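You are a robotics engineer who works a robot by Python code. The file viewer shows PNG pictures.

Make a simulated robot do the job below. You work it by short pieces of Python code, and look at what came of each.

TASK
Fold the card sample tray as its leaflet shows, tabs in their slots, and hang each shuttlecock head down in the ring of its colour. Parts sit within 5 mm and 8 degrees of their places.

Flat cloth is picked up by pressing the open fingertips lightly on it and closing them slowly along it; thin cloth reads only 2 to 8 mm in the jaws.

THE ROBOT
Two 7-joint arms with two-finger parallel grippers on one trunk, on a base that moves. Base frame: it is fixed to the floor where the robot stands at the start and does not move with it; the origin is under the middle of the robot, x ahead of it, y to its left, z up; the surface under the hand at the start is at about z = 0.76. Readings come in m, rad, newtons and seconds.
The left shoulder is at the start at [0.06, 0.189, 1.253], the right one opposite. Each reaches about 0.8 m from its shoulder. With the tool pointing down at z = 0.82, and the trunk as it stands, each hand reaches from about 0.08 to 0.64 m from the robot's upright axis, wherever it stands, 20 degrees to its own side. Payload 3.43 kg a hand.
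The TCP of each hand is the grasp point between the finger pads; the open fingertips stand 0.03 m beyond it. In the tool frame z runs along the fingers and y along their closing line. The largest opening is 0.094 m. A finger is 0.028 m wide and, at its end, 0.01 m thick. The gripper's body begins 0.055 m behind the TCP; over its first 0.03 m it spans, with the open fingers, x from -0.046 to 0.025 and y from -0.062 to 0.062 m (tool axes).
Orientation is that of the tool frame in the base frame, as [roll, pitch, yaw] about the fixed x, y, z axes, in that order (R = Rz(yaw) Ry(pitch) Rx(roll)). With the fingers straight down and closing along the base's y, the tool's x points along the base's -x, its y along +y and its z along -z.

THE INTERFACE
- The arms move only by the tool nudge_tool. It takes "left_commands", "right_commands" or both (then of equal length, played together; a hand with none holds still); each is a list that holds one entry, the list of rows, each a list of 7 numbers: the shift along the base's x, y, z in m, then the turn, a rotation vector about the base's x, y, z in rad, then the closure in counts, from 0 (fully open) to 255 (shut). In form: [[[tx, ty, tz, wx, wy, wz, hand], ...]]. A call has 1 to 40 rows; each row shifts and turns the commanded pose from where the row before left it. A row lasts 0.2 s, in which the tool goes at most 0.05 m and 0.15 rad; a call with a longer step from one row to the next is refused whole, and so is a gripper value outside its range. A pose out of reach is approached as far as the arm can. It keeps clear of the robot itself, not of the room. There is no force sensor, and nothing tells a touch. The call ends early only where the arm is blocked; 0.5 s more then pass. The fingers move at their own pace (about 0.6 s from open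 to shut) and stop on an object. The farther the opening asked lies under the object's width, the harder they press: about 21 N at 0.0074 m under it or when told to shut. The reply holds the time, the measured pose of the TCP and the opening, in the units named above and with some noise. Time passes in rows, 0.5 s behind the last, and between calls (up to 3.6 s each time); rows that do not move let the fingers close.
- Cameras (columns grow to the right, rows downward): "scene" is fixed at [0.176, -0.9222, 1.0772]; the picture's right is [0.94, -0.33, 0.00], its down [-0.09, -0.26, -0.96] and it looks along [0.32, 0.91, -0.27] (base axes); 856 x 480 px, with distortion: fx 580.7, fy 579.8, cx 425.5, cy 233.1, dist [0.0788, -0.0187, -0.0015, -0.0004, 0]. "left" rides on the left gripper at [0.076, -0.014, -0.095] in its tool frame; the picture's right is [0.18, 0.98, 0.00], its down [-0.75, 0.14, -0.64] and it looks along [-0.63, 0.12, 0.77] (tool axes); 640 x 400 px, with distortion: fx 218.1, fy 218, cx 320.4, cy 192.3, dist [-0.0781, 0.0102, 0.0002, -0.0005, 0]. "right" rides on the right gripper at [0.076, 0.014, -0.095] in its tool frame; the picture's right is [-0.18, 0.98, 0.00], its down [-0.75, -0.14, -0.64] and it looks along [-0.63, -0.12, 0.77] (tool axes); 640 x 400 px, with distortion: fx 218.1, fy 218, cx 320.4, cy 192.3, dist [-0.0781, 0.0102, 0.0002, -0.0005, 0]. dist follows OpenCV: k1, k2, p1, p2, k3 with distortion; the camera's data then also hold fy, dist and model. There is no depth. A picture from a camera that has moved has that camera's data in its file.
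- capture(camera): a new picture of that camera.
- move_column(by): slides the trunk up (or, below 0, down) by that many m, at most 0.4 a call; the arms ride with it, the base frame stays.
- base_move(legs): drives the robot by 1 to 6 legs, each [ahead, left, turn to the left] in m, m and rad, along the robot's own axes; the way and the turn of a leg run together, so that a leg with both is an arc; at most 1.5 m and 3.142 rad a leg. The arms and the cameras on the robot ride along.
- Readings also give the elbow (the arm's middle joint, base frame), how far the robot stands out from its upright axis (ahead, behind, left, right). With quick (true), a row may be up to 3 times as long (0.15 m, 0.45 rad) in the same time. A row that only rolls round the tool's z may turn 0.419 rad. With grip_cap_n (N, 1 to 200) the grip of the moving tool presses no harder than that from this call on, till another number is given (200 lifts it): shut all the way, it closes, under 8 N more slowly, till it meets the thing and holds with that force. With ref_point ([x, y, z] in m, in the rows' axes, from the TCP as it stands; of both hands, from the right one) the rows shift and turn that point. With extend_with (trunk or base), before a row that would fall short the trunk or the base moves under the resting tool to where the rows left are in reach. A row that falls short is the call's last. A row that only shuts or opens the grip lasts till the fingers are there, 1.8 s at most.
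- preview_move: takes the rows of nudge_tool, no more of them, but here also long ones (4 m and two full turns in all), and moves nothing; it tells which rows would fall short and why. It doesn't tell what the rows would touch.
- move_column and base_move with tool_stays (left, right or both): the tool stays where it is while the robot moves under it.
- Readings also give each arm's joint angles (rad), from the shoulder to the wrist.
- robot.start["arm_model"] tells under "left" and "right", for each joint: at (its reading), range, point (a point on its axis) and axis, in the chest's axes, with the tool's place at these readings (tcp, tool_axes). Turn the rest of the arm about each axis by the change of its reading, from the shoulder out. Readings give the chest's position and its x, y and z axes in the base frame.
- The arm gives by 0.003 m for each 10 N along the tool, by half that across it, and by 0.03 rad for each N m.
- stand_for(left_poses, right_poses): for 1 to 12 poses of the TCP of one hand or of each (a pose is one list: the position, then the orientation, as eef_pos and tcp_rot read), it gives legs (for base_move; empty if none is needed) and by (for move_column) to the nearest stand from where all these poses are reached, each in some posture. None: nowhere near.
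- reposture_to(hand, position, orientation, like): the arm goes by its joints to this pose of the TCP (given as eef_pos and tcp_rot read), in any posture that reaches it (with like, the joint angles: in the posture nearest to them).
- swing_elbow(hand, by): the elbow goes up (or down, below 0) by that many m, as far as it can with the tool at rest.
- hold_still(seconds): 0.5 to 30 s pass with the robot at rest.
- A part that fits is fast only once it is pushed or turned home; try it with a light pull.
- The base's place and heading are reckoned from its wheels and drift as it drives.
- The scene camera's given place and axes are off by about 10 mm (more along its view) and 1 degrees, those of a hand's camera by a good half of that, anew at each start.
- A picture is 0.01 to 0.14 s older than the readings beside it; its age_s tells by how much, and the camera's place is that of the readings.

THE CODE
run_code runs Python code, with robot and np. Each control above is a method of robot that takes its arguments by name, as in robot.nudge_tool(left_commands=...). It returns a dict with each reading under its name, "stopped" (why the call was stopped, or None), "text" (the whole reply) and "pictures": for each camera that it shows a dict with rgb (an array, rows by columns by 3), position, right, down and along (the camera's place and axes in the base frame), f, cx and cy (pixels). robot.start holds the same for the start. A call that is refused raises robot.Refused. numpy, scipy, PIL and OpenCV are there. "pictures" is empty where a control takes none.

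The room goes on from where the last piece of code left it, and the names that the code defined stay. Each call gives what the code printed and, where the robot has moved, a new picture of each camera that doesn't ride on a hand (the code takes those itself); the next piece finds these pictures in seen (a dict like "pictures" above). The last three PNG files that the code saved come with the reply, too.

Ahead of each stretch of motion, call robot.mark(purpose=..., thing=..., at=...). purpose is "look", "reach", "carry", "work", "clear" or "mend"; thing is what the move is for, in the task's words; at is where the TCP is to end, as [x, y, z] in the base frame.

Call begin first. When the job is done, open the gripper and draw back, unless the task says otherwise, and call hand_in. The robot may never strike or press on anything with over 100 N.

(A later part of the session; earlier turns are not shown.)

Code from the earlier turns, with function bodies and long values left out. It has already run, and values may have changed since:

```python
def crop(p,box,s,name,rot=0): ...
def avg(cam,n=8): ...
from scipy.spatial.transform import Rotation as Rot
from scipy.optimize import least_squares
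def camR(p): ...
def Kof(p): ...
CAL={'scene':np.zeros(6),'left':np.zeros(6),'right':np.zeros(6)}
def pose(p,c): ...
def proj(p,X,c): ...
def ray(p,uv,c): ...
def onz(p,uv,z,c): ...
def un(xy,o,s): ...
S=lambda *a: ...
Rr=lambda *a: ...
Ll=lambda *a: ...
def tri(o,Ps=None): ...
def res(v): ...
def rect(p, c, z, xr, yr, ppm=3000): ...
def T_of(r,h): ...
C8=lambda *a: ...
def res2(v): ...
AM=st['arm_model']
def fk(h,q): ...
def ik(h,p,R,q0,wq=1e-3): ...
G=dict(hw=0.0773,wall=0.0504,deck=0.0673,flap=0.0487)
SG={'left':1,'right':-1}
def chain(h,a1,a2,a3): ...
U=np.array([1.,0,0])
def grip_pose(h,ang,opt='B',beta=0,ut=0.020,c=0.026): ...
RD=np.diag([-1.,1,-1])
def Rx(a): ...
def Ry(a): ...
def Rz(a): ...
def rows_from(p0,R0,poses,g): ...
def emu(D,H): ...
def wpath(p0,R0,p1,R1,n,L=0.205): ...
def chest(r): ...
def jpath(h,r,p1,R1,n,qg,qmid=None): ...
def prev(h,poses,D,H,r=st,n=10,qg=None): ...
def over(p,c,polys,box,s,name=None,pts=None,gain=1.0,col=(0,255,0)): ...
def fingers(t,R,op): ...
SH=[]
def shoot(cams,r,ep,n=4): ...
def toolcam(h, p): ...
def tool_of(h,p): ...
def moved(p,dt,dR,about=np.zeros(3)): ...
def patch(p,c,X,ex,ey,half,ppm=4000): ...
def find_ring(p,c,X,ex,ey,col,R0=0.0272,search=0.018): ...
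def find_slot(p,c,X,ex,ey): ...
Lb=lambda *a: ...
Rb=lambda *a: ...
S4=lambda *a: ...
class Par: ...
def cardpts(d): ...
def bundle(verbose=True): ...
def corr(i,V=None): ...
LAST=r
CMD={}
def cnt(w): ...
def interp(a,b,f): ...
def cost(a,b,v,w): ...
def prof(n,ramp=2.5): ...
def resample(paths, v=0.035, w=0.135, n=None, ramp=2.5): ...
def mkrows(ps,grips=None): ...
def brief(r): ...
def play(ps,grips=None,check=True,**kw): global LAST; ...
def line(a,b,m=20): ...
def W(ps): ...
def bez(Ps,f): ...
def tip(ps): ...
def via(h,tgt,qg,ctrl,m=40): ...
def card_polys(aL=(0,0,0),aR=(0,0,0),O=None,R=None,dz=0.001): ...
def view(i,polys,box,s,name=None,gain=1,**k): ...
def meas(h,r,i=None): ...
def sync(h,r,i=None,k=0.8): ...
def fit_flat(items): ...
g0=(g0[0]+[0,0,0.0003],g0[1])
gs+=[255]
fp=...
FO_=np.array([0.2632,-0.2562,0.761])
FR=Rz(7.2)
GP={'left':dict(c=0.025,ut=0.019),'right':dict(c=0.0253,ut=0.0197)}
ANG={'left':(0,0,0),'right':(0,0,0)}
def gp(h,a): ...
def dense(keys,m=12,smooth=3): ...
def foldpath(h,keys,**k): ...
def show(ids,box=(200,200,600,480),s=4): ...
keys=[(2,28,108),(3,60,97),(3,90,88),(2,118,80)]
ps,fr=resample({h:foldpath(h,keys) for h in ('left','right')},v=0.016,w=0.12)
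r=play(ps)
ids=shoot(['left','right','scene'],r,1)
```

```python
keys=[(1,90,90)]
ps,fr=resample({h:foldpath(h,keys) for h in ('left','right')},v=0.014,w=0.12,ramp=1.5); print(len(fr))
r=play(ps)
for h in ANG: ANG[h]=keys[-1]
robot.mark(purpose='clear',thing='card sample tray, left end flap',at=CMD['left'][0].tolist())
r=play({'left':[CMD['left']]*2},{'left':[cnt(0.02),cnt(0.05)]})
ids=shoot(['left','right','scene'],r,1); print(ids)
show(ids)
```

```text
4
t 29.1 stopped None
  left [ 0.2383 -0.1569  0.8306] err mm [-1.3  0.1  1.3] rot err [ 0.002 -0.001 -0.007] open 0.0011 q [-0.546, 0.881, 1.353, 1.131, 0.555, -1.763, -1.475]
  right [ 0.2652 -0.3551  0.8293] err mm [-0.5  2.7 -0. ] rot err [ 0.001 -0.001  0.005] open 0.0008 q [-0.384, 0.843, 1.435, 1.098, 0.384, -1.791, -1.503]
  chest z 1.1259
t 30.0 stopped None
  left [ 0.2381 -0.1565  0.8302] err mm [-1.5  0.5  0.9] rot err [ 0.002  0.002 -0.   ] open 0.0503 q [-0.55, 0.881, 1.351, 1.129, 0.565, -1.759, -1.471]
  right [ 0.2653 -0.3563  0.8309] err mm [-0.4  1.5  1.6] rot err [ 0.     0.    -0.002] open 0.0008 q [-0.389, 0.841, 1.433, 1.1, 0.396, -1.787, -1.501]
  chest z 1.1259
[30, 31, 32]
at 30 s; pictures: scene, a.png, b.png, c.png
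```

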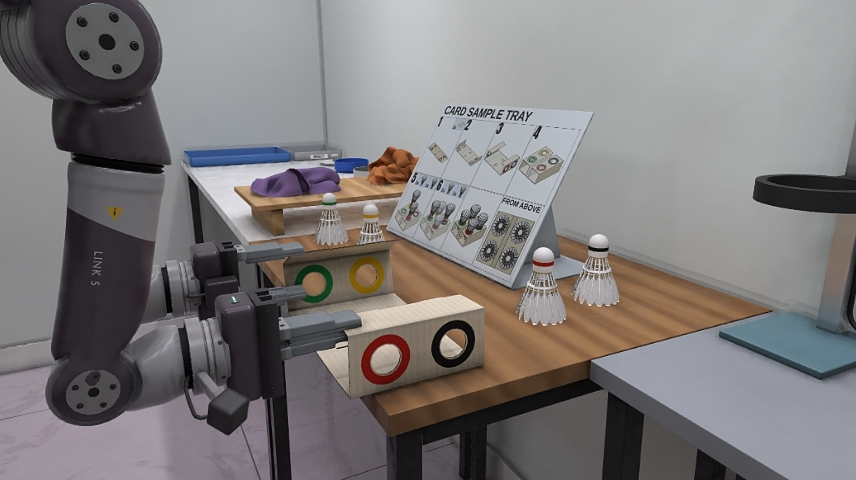

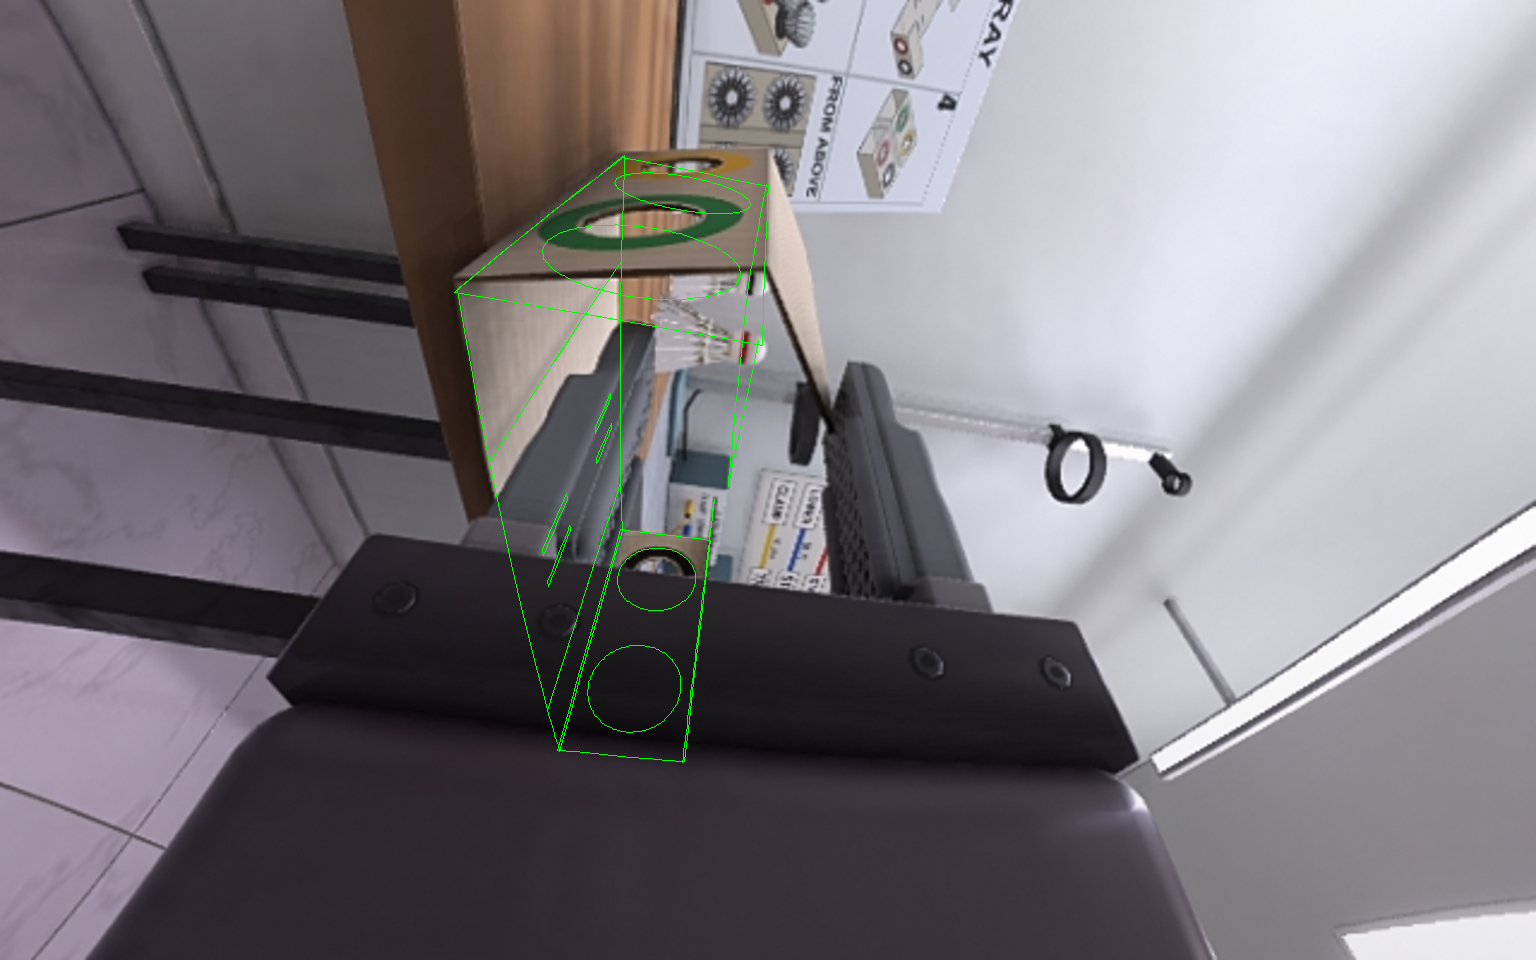

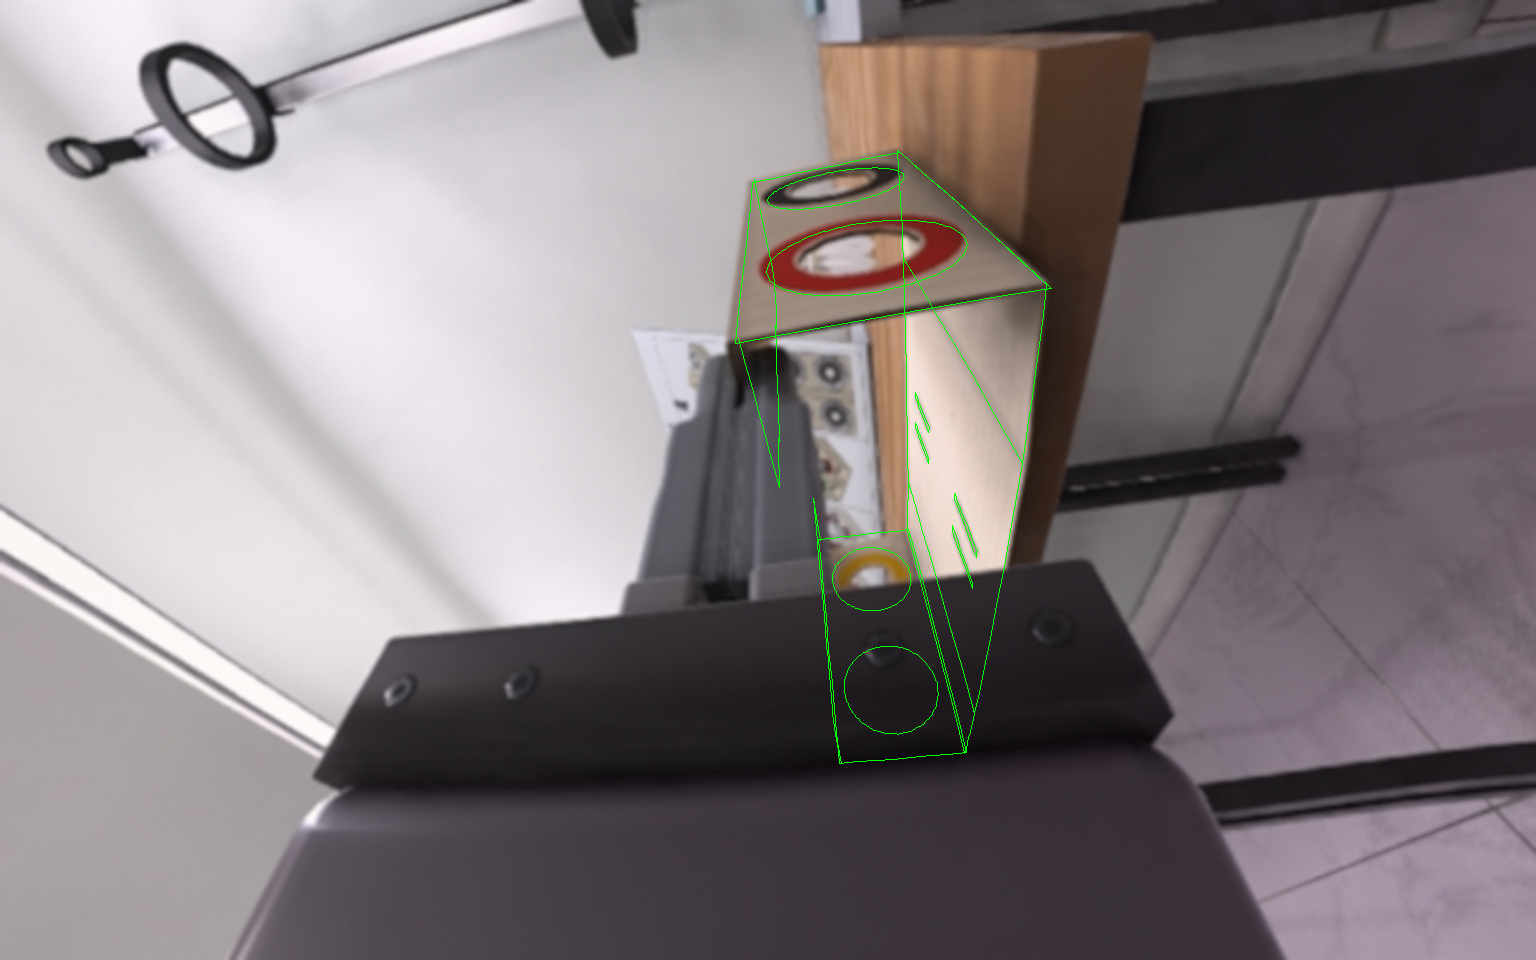

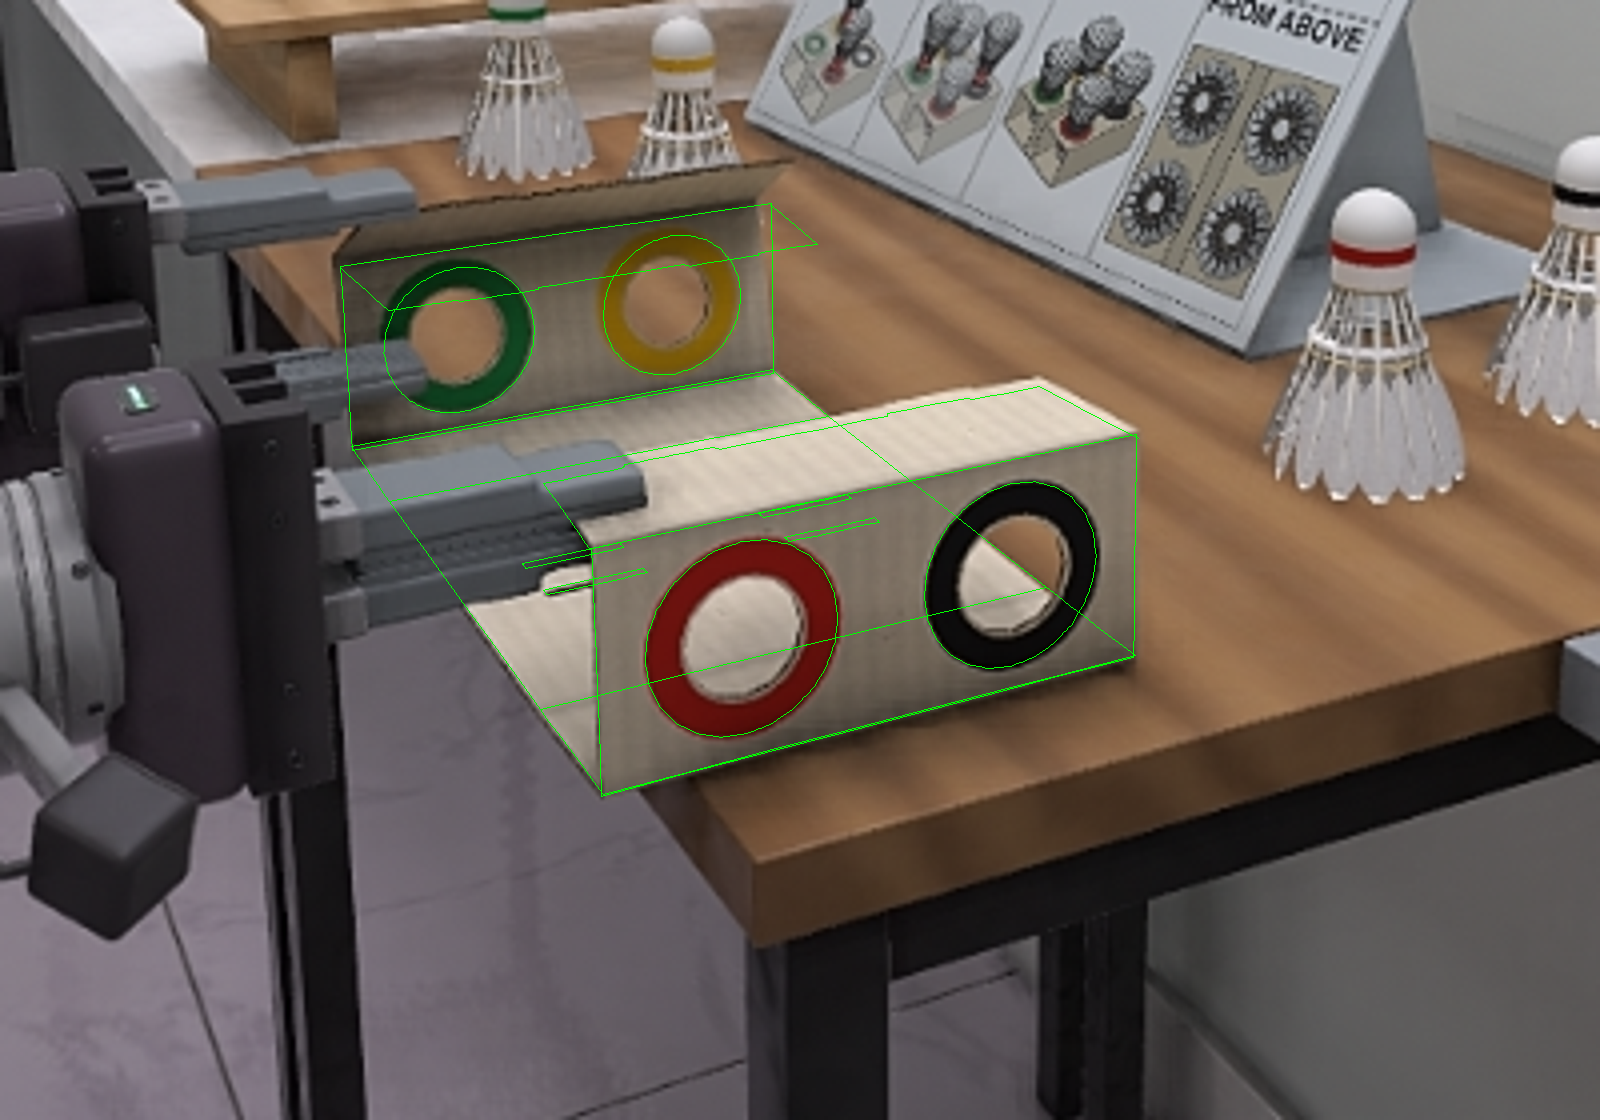

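```python
t,R=CMD['left']; tgt=(t+FR@[-0.04,0,0.012],R)
robot.mark(purpose='clear',thing='card sample tray, left end flap',at=tgt[0].tolist())
pth=[(t+FR@[-0.04*f**2,0,0.012*min(1,2*f)],R) for f in np.linspace(0,1,20)]
ps,fr=resample({'left':pth},v=0.012,ramp=1.5); print(len(fr))
r=play(ps,{'left':[cnt(0.05+0.044*min(1,2.5*f+0.2)) for f in fr]})
ids=shoot(['left','right','scene'],r,1); print(ids)
ANG['left']=(0,75,65)
show(ids)
```

```text
5
t 31.4 stopped None
  left [ 0.1983 -0.1602  0.843 ] err mm [-1.6  1.8  1.7] rot err [0.    0.003 0.002] open 0.094 q [-0.677, 0.805, 1.429, 1.218, 0.705, -1.808, -1.391]
  right [ 0.2654 -0.3563  0.8309] err mm [-0.3  1.5  1.6] rot err [ 0.     0.    -0.004] open 0.0008 q [-0.389, 0.841, 1.433, 1.098, 0.396, -1.785, -1.501]
  chest z 1.1259
[33, 34, 35]
at 31 s; pictures: scene, a.png, b.png, c.png
```

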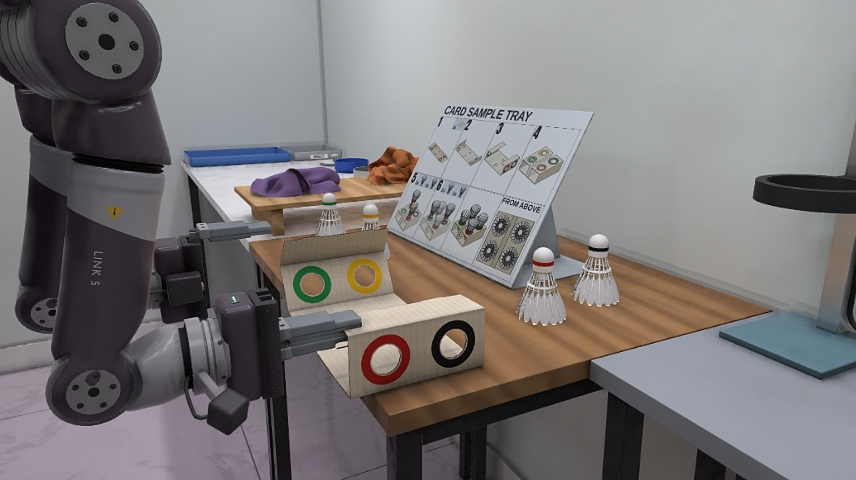

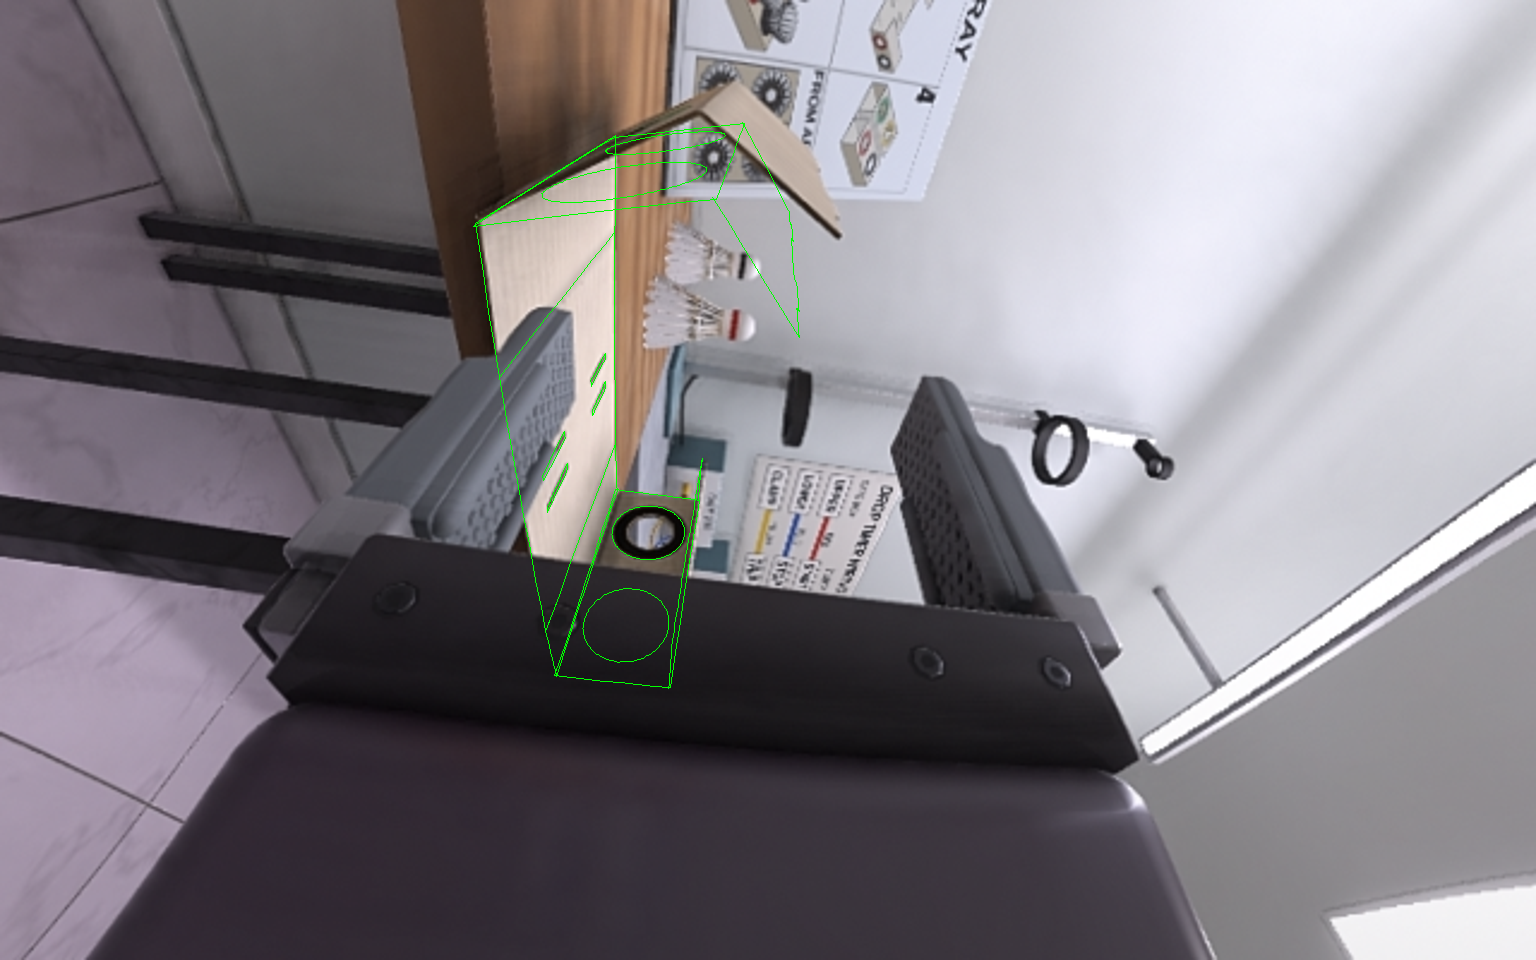

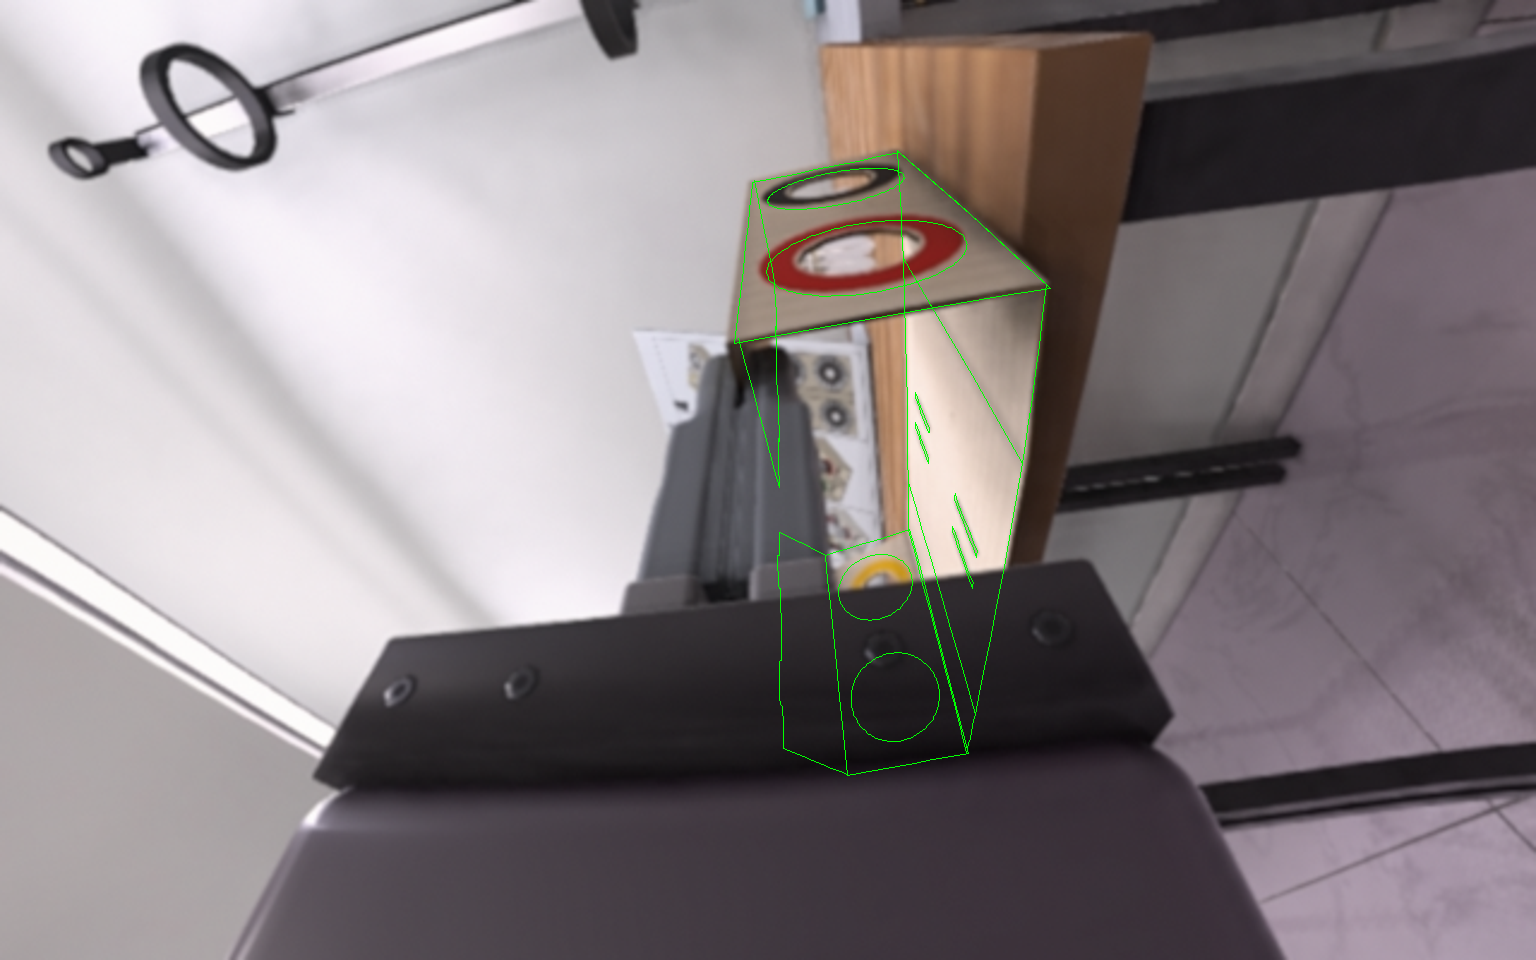

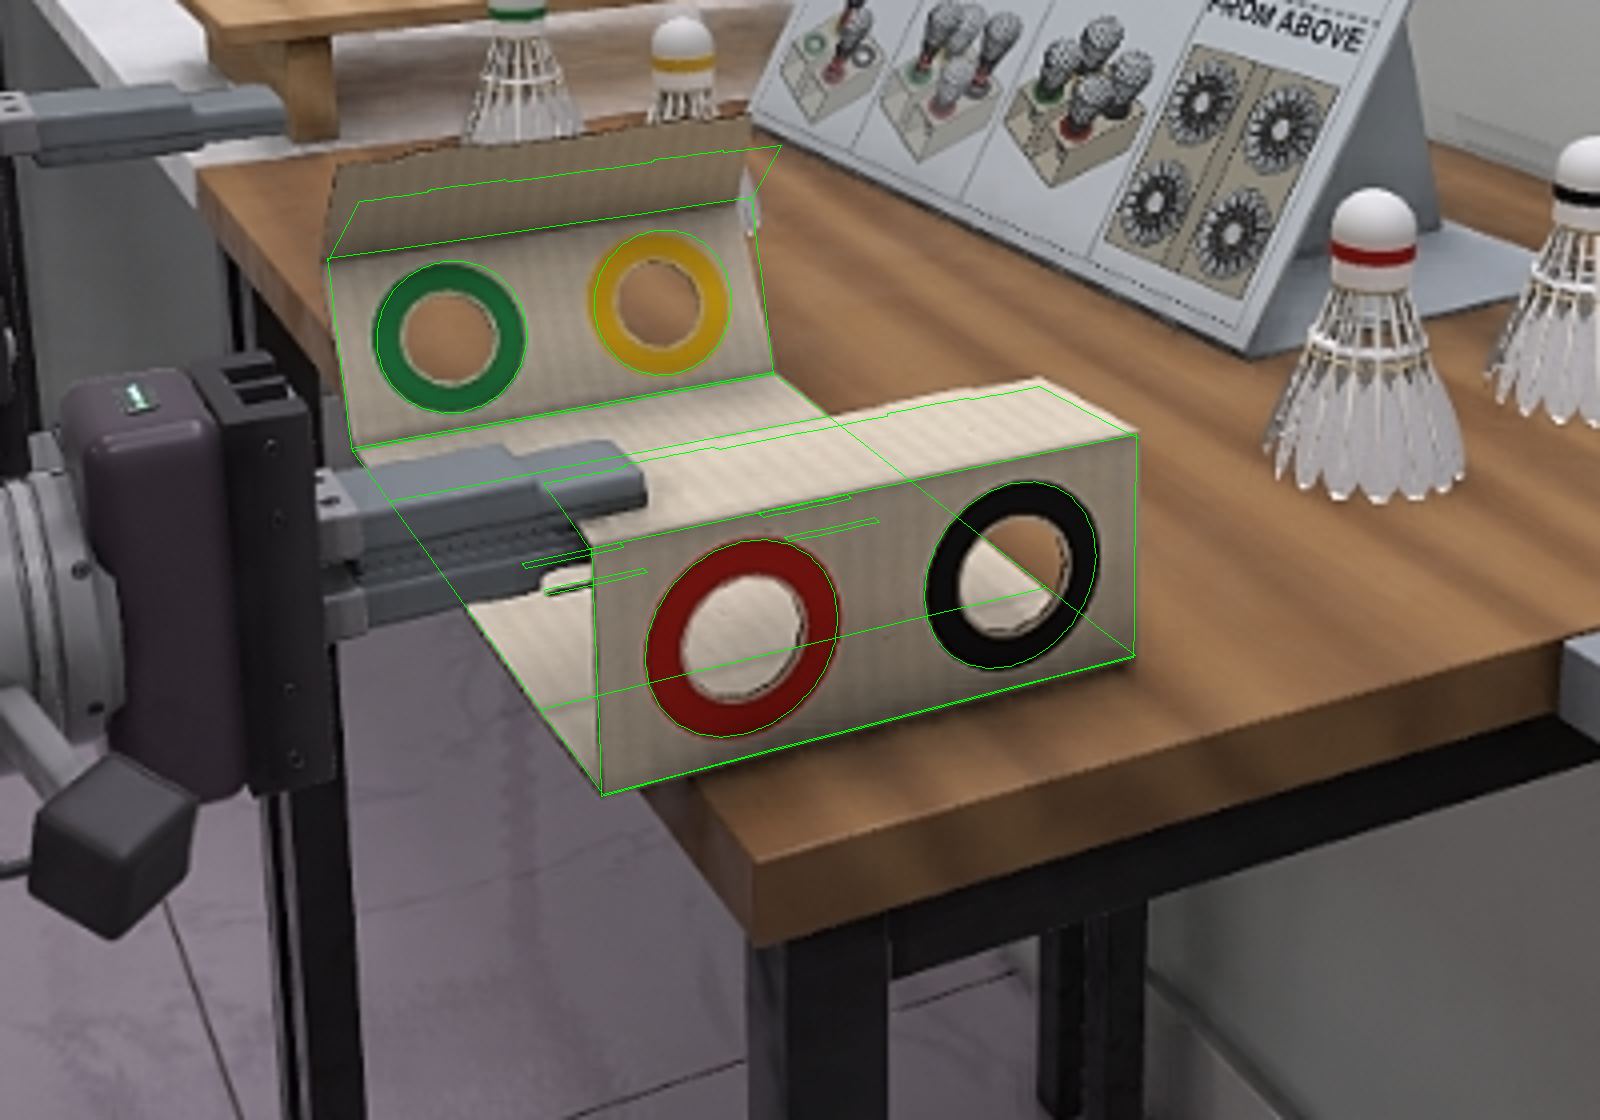

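```python
def fit_side(h,ob,a0,free_s=True):
    # ob: (shot, which, u, uv)
    def pt(x,w,u):
        c1,c2,c3,d=chain(h,*x[:3]); q={'c1':c1,'c2':c2,'c3':c3,'e':c3+G['flap']*d}[w]
        return FO_+FR@(q+u*U+[x[4],x[3],0])
    def f(x): return np.r_[np.concatenate([proj(corr(i),pt(x,w,u),CAL[SH[i]['cam']])[0]-uv for i,w,u,uv in ob]),x[3:]/0.001]
    s=least_squares(f,np.r_[a0,0,0],x_scale=[1,1,1,.001,.001]); print(s.x,s.fun.round(1)); return s.x
A24=lambda *a:un(a,(0,0),2.4); SC=lambda *a:un(a,(200,200),4)
x=fit_side('left',[(33,'c2',0,A24(478,219)),(33,'c3',0,A24(700,115)),(33,'e',0.0035,A24(840,236)),(33,'c3',0.16,A24(735,85)),(35,'e',0.0035,SC(337,166)),(35,'e',0.1565,SC(750,113)),(35,'c3',0,SC(322,262))],(0,60,60))
ANG['left']=tuple(x[:3]); print(chain('left',*x[:3]))
x2=fit_side('left',[(30,'c2',0,A24(455,276)),(30,'c3',0,A24(765,270)),(30,'e',0.0035,A24(832,427)),(30,'c3',0.16,A24(768,150))],(0,80,60))
```

```text
[ 0.6529 58.6791 59.6192  0.0003  0.0013] [-0.8  0.7 -0.8  0.3  0.6  1.1  0.7 -2.3  0.4 -0.9  0.  -0.5 -0.5  0.1  0.3  1.3]
(array([0.    , 0.0776, 0.    ]), array([0.    , 0.1276, 0.0006]), array([0.    , 0.1622, 0.059 ]), array([ 0.    , -0.4841,  0.875 ]))
[-0.2067 79.0949 68.9731  0.0011  0.0026] [-0.8  0.9 -0.1 -0.5  0.6  1.8  0.7 -1.3  1.1  2.6]
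at 31 s; pictures: none, as the robot has not moved
```

```python
def boxpts(lo,hi,d=0.006):
    g=[np.linspace(l,h,max(2,int((h-l)/d)+1)) for l,h in zip(lo,hi)]; X=np.stack(np.meshgrid(*g,indexing='ij'),-1).reshape(-1,3)
    return X[np.any((X==np.array(lo))|(X==np.array(hi)),1)]
def handpts(h,op):
    o=op/2; f=[boxpts((-.014,o,.005),(.014,o+.010,.03),0.003),boxpts((-.015,o,-.055),(.015,o+.016,.005),0.004)]
    f=np.vstack(f); f=np.vstack([f,f*[1,-1,1]]); cy=-SG[h]*0.016
    b=np.vstack([boxpts((-.025,-.049,-.108),(.025,.049,-.055)),boxpts((-.046,-.028,-.105),(-.025,.028,-.06)),boxpts((-.04,-.04,-.16),(.04,.04,-.108),0.01),boxpts((-.05,-.05,-.255),(.05,.05,-.16),0.012),boxpts((.04,cy-.012,-.135),(.08,cy+.012,-.105)),boxpts((.066,cy-.022,-.13),(.11,cy+.022,-.083))])
    return f,b
def panels(aL,aR):
    out={'floor':(np.array([0,-G['hw'],0]),np.array([0,G['hw'],0]))}
    for h,a in (('left',aL),('right',aR)):
        c1,c2,c3,d=chain(h,*a); out[h+'wall']=(c1,c2); out[h+'deck']=(c2,c3); out[h+'flap']=(c3,c3+0.0505*d)
    return out
def clear_card(h,ps,op,aL,aR,skip=()):
    f,b=handpts(h,op); X=(np.vstack([f,b])@ps[1].T+ps[0]-FO_)@FR; best=(9,'')
    for k,(p,q) in panels(aL,aR).items():
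        if k in skip: continue
        e=q-p; t=np.clip((X-p)@e/(e@e),0,1); Q=p+t[:,None]*e; Q[:,0]=np.clip(X[:,0],0,0.16)
        d=np.linalg.norm(X-Q,axis=1).min()-0.001; best=min(best,(round(d,4),k))
    return best
def press_pose(u,s,z,yaw=0): 
    R=Rz(yaw)@RD; return W((np.array([u,s,z])-0.03*R[:,2],R))
sync('left',r,33,0.5)
pp=press_pose(0.09,0.055,0.006)
pth=via('left',pp,[-0.3,1.1,0.4,1.1,-0.3,0.3,0.6],[FO_+FR@[0.02,0.06,0.09],FO_+FR@[0.09,0.055,0.08]])
ps,fr=resample({'left':pth}); ops=[0.094*max(0,1-2.2*f) for f in fr]
for (p,R),o in zip(ps['left'],[0.094]*2+ops): print((FR.T@(p+0.03*R[:,2]-FO_)).round(3),(FR.T@R[:,2]).round(2),clear_card('left',(p,R),o,ANG['left'],ANG['right']))
print(robot.preview_move(**mkrows(ps))['text'])
for a in [(30,90,90),(60,85,88),(90,68,86),(108,56,85),(122,47,85),(105,66,88),(90,84,92)]:
    print(a,clear_card('left',pp,0,ANG['left'],a,['floor']),clear_card('right',gp('right',a),0.002,ANG['left'],a,['rightflap']),(lambda c:(c[2]+0.0505*c[3]).round(4))(chain('right',*a)))
```

```text
q goal [-0.3   1.17  0.16  1.14 -0.    0.67  0.31] 0.0
[-0.02   0.1    0.081] [ 1.    0.   -0.03] (np.float64(0.0309), 'leftwall')
[-0.016  0.097  0.082] [ 1.    0.01 -0.08] (np.float64(0.0306), 'leftwall')
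[-0.01   0.092  0.083] [ 0.99  0.01 -0.16] (np.float64(0.0306), 'leftflap')
[-0.004  0.087  0.083] [ 0.97 -0.   -0.24] (np.float64(0.0281), 'leftflap')
[0.003 0.083 0.084] [ 0.95 -0.01 -0.31] (np.float64(0.0272), 'leftflap')
[0.01  0.079 0.084] [ 0.92 -0.03 -0.39] (np.float64(0.0263), 'leftflap')
[0.017 0.075 0.083] [ 0.88 -0.05 -0.46] (np.float64(0.0276), 'leftflap')
[0.025 0.072 0.082] [ 0.84 -0.07 -0.53] (np.float64(0.0278), 'leftflap')
[0.033 0.068 0.081] [ 0.79 -0.1  -0.6 ] (np.float64(0.0309), 'leftflap')
[0.041 0.066 0.078] [ 0.73 -0.12 -0.67] (np.float64(0.0348), 'leftflap')
[0.049 0.063 0.075] [ 0.67 -0.14 -0.73] (np.float64(0.0338), 'leftflap')
[0.057 0.061 0.071] [ 0.6  -0.16 -0.79] (np.float64(0.0306), 'leftflap')
[0.064 0.059 0.066] [ 0.52 -0.17 -0.84] (np.float64(0.027), 'leftflap')
[0.071 0.058 0.059] [ 0.43 -0.17 -0.89] (np.float64(0.0235), 'leftflap')
[0.078 0.057 0.051] [ 0.34 -0.15 -0.93] (np.float64(0.0206), 'leftflap')
[0.083 0.056 0.042] [ 0.26 -0.13 -0.96] (np.float64(0.0195), 'leftflap')
[0.087 0.055 0.031] [ 0.17 -0.1  -0.98] (np.float64(0.0213), 'leftflap')
[0.089 0.055 0.019] [ 0.08 -0.05 -1.  ] (np.float64(0.0167), 'floor')
[0.09  0.055 0.01 ] [ 0.03 -0.02 -1.  ] (np.float64(0.0087), 'floor')
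[0.09  0.055 0.006] [ 0.  0. -1.] (np.float64(0.005), 'floor')
left hand would fall short: row 16, 18, 19, 20 (row 16: the arm can't take that pose from this posture; short by 0.01 m and 0.122 rad; another posture of the arm reaches the last pose; with extend_with the robot looks for a place from which the rows are in reach)
(30, 90, 90) (np.float64(0.013), 'leftwall') (np.float64(0.0103), 'rightdeck') [ 0.     -0.0432  0.0586]
(60, 85, 88) (np.float64(0.013), 'leftwall') (np.float64(0.0103), 'rightdeck') [ 0.     -0.0166  0.0419]
(90, 68, 86) (np.float64(0.013), 'leftwall') (np.float64(0.0103), 'rightdeck') [0.     0.0075 0.03  ]
(108, 56, 85) (np.float64(0.013), 'leftwall') (np.float64(0.0103), 'rightdeck') [0.     0.0212 0.0191]
(122, 47, 85) (np.float64(0.013), 'leftwall') (np.float64(0.0103), 'rightdeck') [0.     0.0295 0.0068]
(105, 66, 88) (np.float64(0.013), 'leftwall') (np.float64(0.0103), 'rightdeck') [0.     0.012  0.0093]
(90, 84, 92) (np.float64(0.013), 'leftwall') (np.float64(0.0099), 'rightdeck') [ 0.     -0.0065  0.0067]
at 31 s; pictures: scene
```

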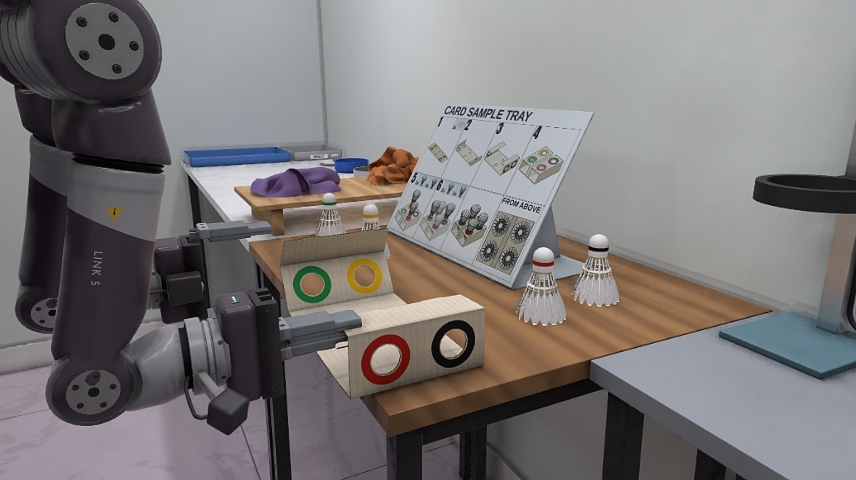

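```python
def shoulder(h,r=None):
    cp,cR=chest(r or LAST); return cp+cR@np.array(AM[h]['point'][1])
def azim(h,T): d=T-shoulder(h); return np.degrees(np.arctan2(d[1],d[0]))
def compose(psi,th,rho): return Rz(psi)@Ry(-th)@RD@Rz(rho)
def decomp(h,ps):
    R=ps[1]; z=R[:,2]; th=np.degrees(np.arccos(np.clip(-z[2],-1,1)))
    psi=np.degrees(np.arctan2(z[1],z[0])) if th>2 else azim(h,ps[0])
    if th<=2: th=np.degrees(np.arcsin(z[:2]@[np.cos(np.radians(psi)),np.sin(np.radians(psi))]))
    M=(Rz(psi)@Ry(-th)@RD).T@R; return psi,th,np.degrees(np.arctan2(M[1,0],M[0,0]))
def ss(x): x=np.clip(x,0,1); return x*x*(3-2*x)
def swing(h,tgt,ctrl,m=50,a=None,fa=0.5,fb=0.5,drho=0,tf=None,rf=None):
    a=a or CMD[h]; p0,t0,r0=decomp(h,a); p1,t1,r1=decomp(h,tgt); r1+=drho
    d0=p0-azim(h,tip(a)); d1=p1-azim(h,tip(tgt)); out=[]
    e0=Rot.from_matrix(a[1]@compose(p0,t0,r0).T).as_rotvec(); e1=Rot.from_matrix(tgt[1]@compose(p1,t1,r1).T).as_rotvec()
    for f in np.linspace(0,1,m):
        T=bez([tip(a)]+list(ctrl)+[tip(tgt)],f)
        psi=azim(h,T)+d0*(1-ss(f/fa))+d1*ss((f-(1-fb))/fb)
        R=Rot.from_rotvec(e0*(1-f)+e1*f).as_matrix()@compose(psi,t0+(t1-t0)*(tf(f) if tf else f),r0+(r1-r0)*(rf(f) if rf else f)); out.append((T-0.03*R[:,2],R))
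    print('swing',h,np.round([p0,t0,r0,p1,t1,r1],1))
    return out
pth=swing('left',pp,[FO_+FR@[0.02,0.06,0.09],FO_+FR@[0.09,0.055,0.08]],fa=0.55)
ps,fr=resample({'left':pth}); ops=[0.094*max(0,1-2.2*f) for f in fr]
for (p,R),o in zip(ps['left'],[0.094]*2+ops): print((FR.T@(p+0.03*R[:,2]-FO_)).round(3),(FR.T@R[:,2]).round(2),clear_card('left',(p,R),o,ANG['left'],ANG['right']))
print(robot.preview_move(**mkrows(ps))['text'])
```

```text
swing left [  7.2  89.9  91.  -10.5   0.  -17.7]
[-0.019  0.1    0.081] [ 1.   -0.   -0.03] (np.float64(0.0307), 'leftwall')
[-0.014  0.095  0.082] [ 1.   -0.02 -0.09] (np.float64(0.0299), 'leftwall')
[-0.007  0.09   0.083] [ 0.98 -0.05 -0.17] (np.float64(0.0307), 'leftwall')
[0.001 0.084 0.084] [ 0.96 -0.08 -0.26] (np.float64(0.0316), 'leftflap')
[0.009 0.079 0.084] [ 0.93 -0.12 -0.34] (np.float64(0.0315), 'leftflap')
[0.017 0.075 0.083] [ 0.89 -0.16 -0.42] (np.float64(0.0318), 'leftflap')
[0.026 0.071 0.082] [ 0.84 -0.19 -0.5 ] (np.float64(0.0313), 'leftflap')
[0.035 0.068 0.08 ] [ 0.79 -0.21 -0.58] (np.float64(0.0326), 'leftflap')
[0.043 0.065 0.077] [ 0.72 -0.22 -0.65] (np.float64(0.0347), 'leftflap')
[0.051 0.062 0.074] [ 0.66 -0.22 -0.72] (np.float64(0.0346), 'leftflap')
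[0.059 0.06  0.07 ] [ 0.6  -0.2  -0.78] (np.float64(0.0339), 'leftflap')
[0.065 0.059 0.065] [ 0.53 -0.18 -0.83] (np.float64(0.0313), 'leftflap')
[0.071 0.058 0.06 ] [ 0.47 -0.15 -0.87] (np.float64(0.0282), 'leftflap')
[0.076 0.057 0.053] [ 0.39 -0.13 -0.91] (np.float64(0.0254), 'leftflap')
[0.081 0.056 0.046] [ 0.32 -0.1  -0.94] (np.float64(0.0234), 'leftflap')
[0.085 0.056 0.037] [ 0.24 -0.08 -0.97] (np.float64(0.0228), 'leftflap')
[0.088 0.055 0.028] [ 0.16 -0.05 -0.99] (np.float64(0.0243), 'leftflap')
[0.089 0.055 0.018] [ 0.08 -0.03 -1.  ] (np.float64(0.0155), 'floor')
[0.09  0.055 0.01 ] [ 0.03 -0.01 -1.  ] (np.float64(0.0083), 'floor')
[0.09  0.055 0.006] [ 0. -0. -1.] (np.float64(0.005), 'floor')
every row is in reach
at 31 s; pictures: scene
```

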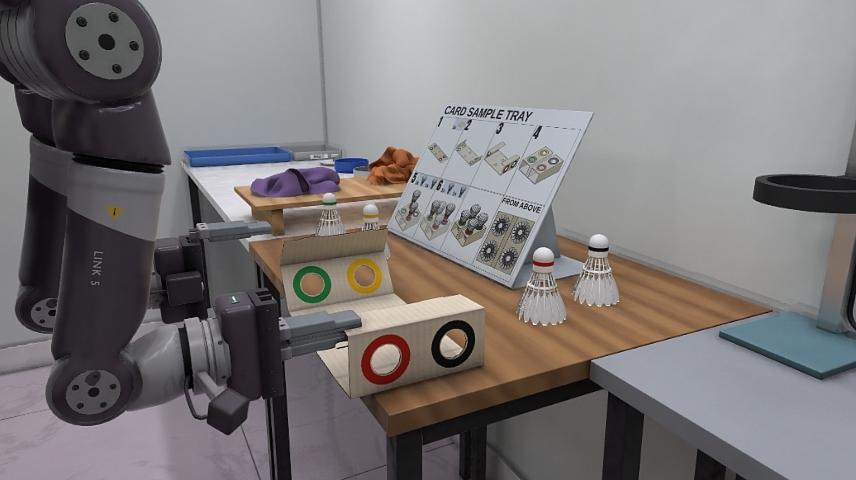

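```python
ps['left']+=[press_pose(0.09,0.055,z) for z in (0.002,-0.001,-0.002)]
robot.mark(purpose='reach',thing='card sample tray, floor panel',at=ps['left'][-1][0].tolist())
r=play(ps,{'left':[cnt(o) for o in ops]+[255]*3})
ids=shoot(['left','right','scene'],r,1); print(ids)
for h,i in zip(('left','right'),ids):
    t,R=meas(h,r,i); print(h,FR.T@(t+0.03*R[:,2]-FO_))
show(ids)
```

```text
t 36.1 stopped None
  left [ 0.3451 -0.1911  0.7917] err mm [-0.5 -0.7  2.7] rot err [ 0.003  0.006 -0.004] open 0.0 q [-0.307, 1.065, 0.44, 0.923, -0.003, 0.719, 0.311]
  right [ 0.2653 -0.3563  0.8311] err mm [-0.4  1.5  1.8] rot err [ 0.     0.    -0.004] open 0.0008 q [-0.391, 0.841, 1.433, 1.1, 0.4, -1.785, -1.499]
  chest z 1.126
[36, 37, 38]
left [0.0896 0.0543 0.0006]
right [ 0.019  -0.0999  0.07  ]
at 36 s; pictures: scene, a.png, b.png, c.png
```

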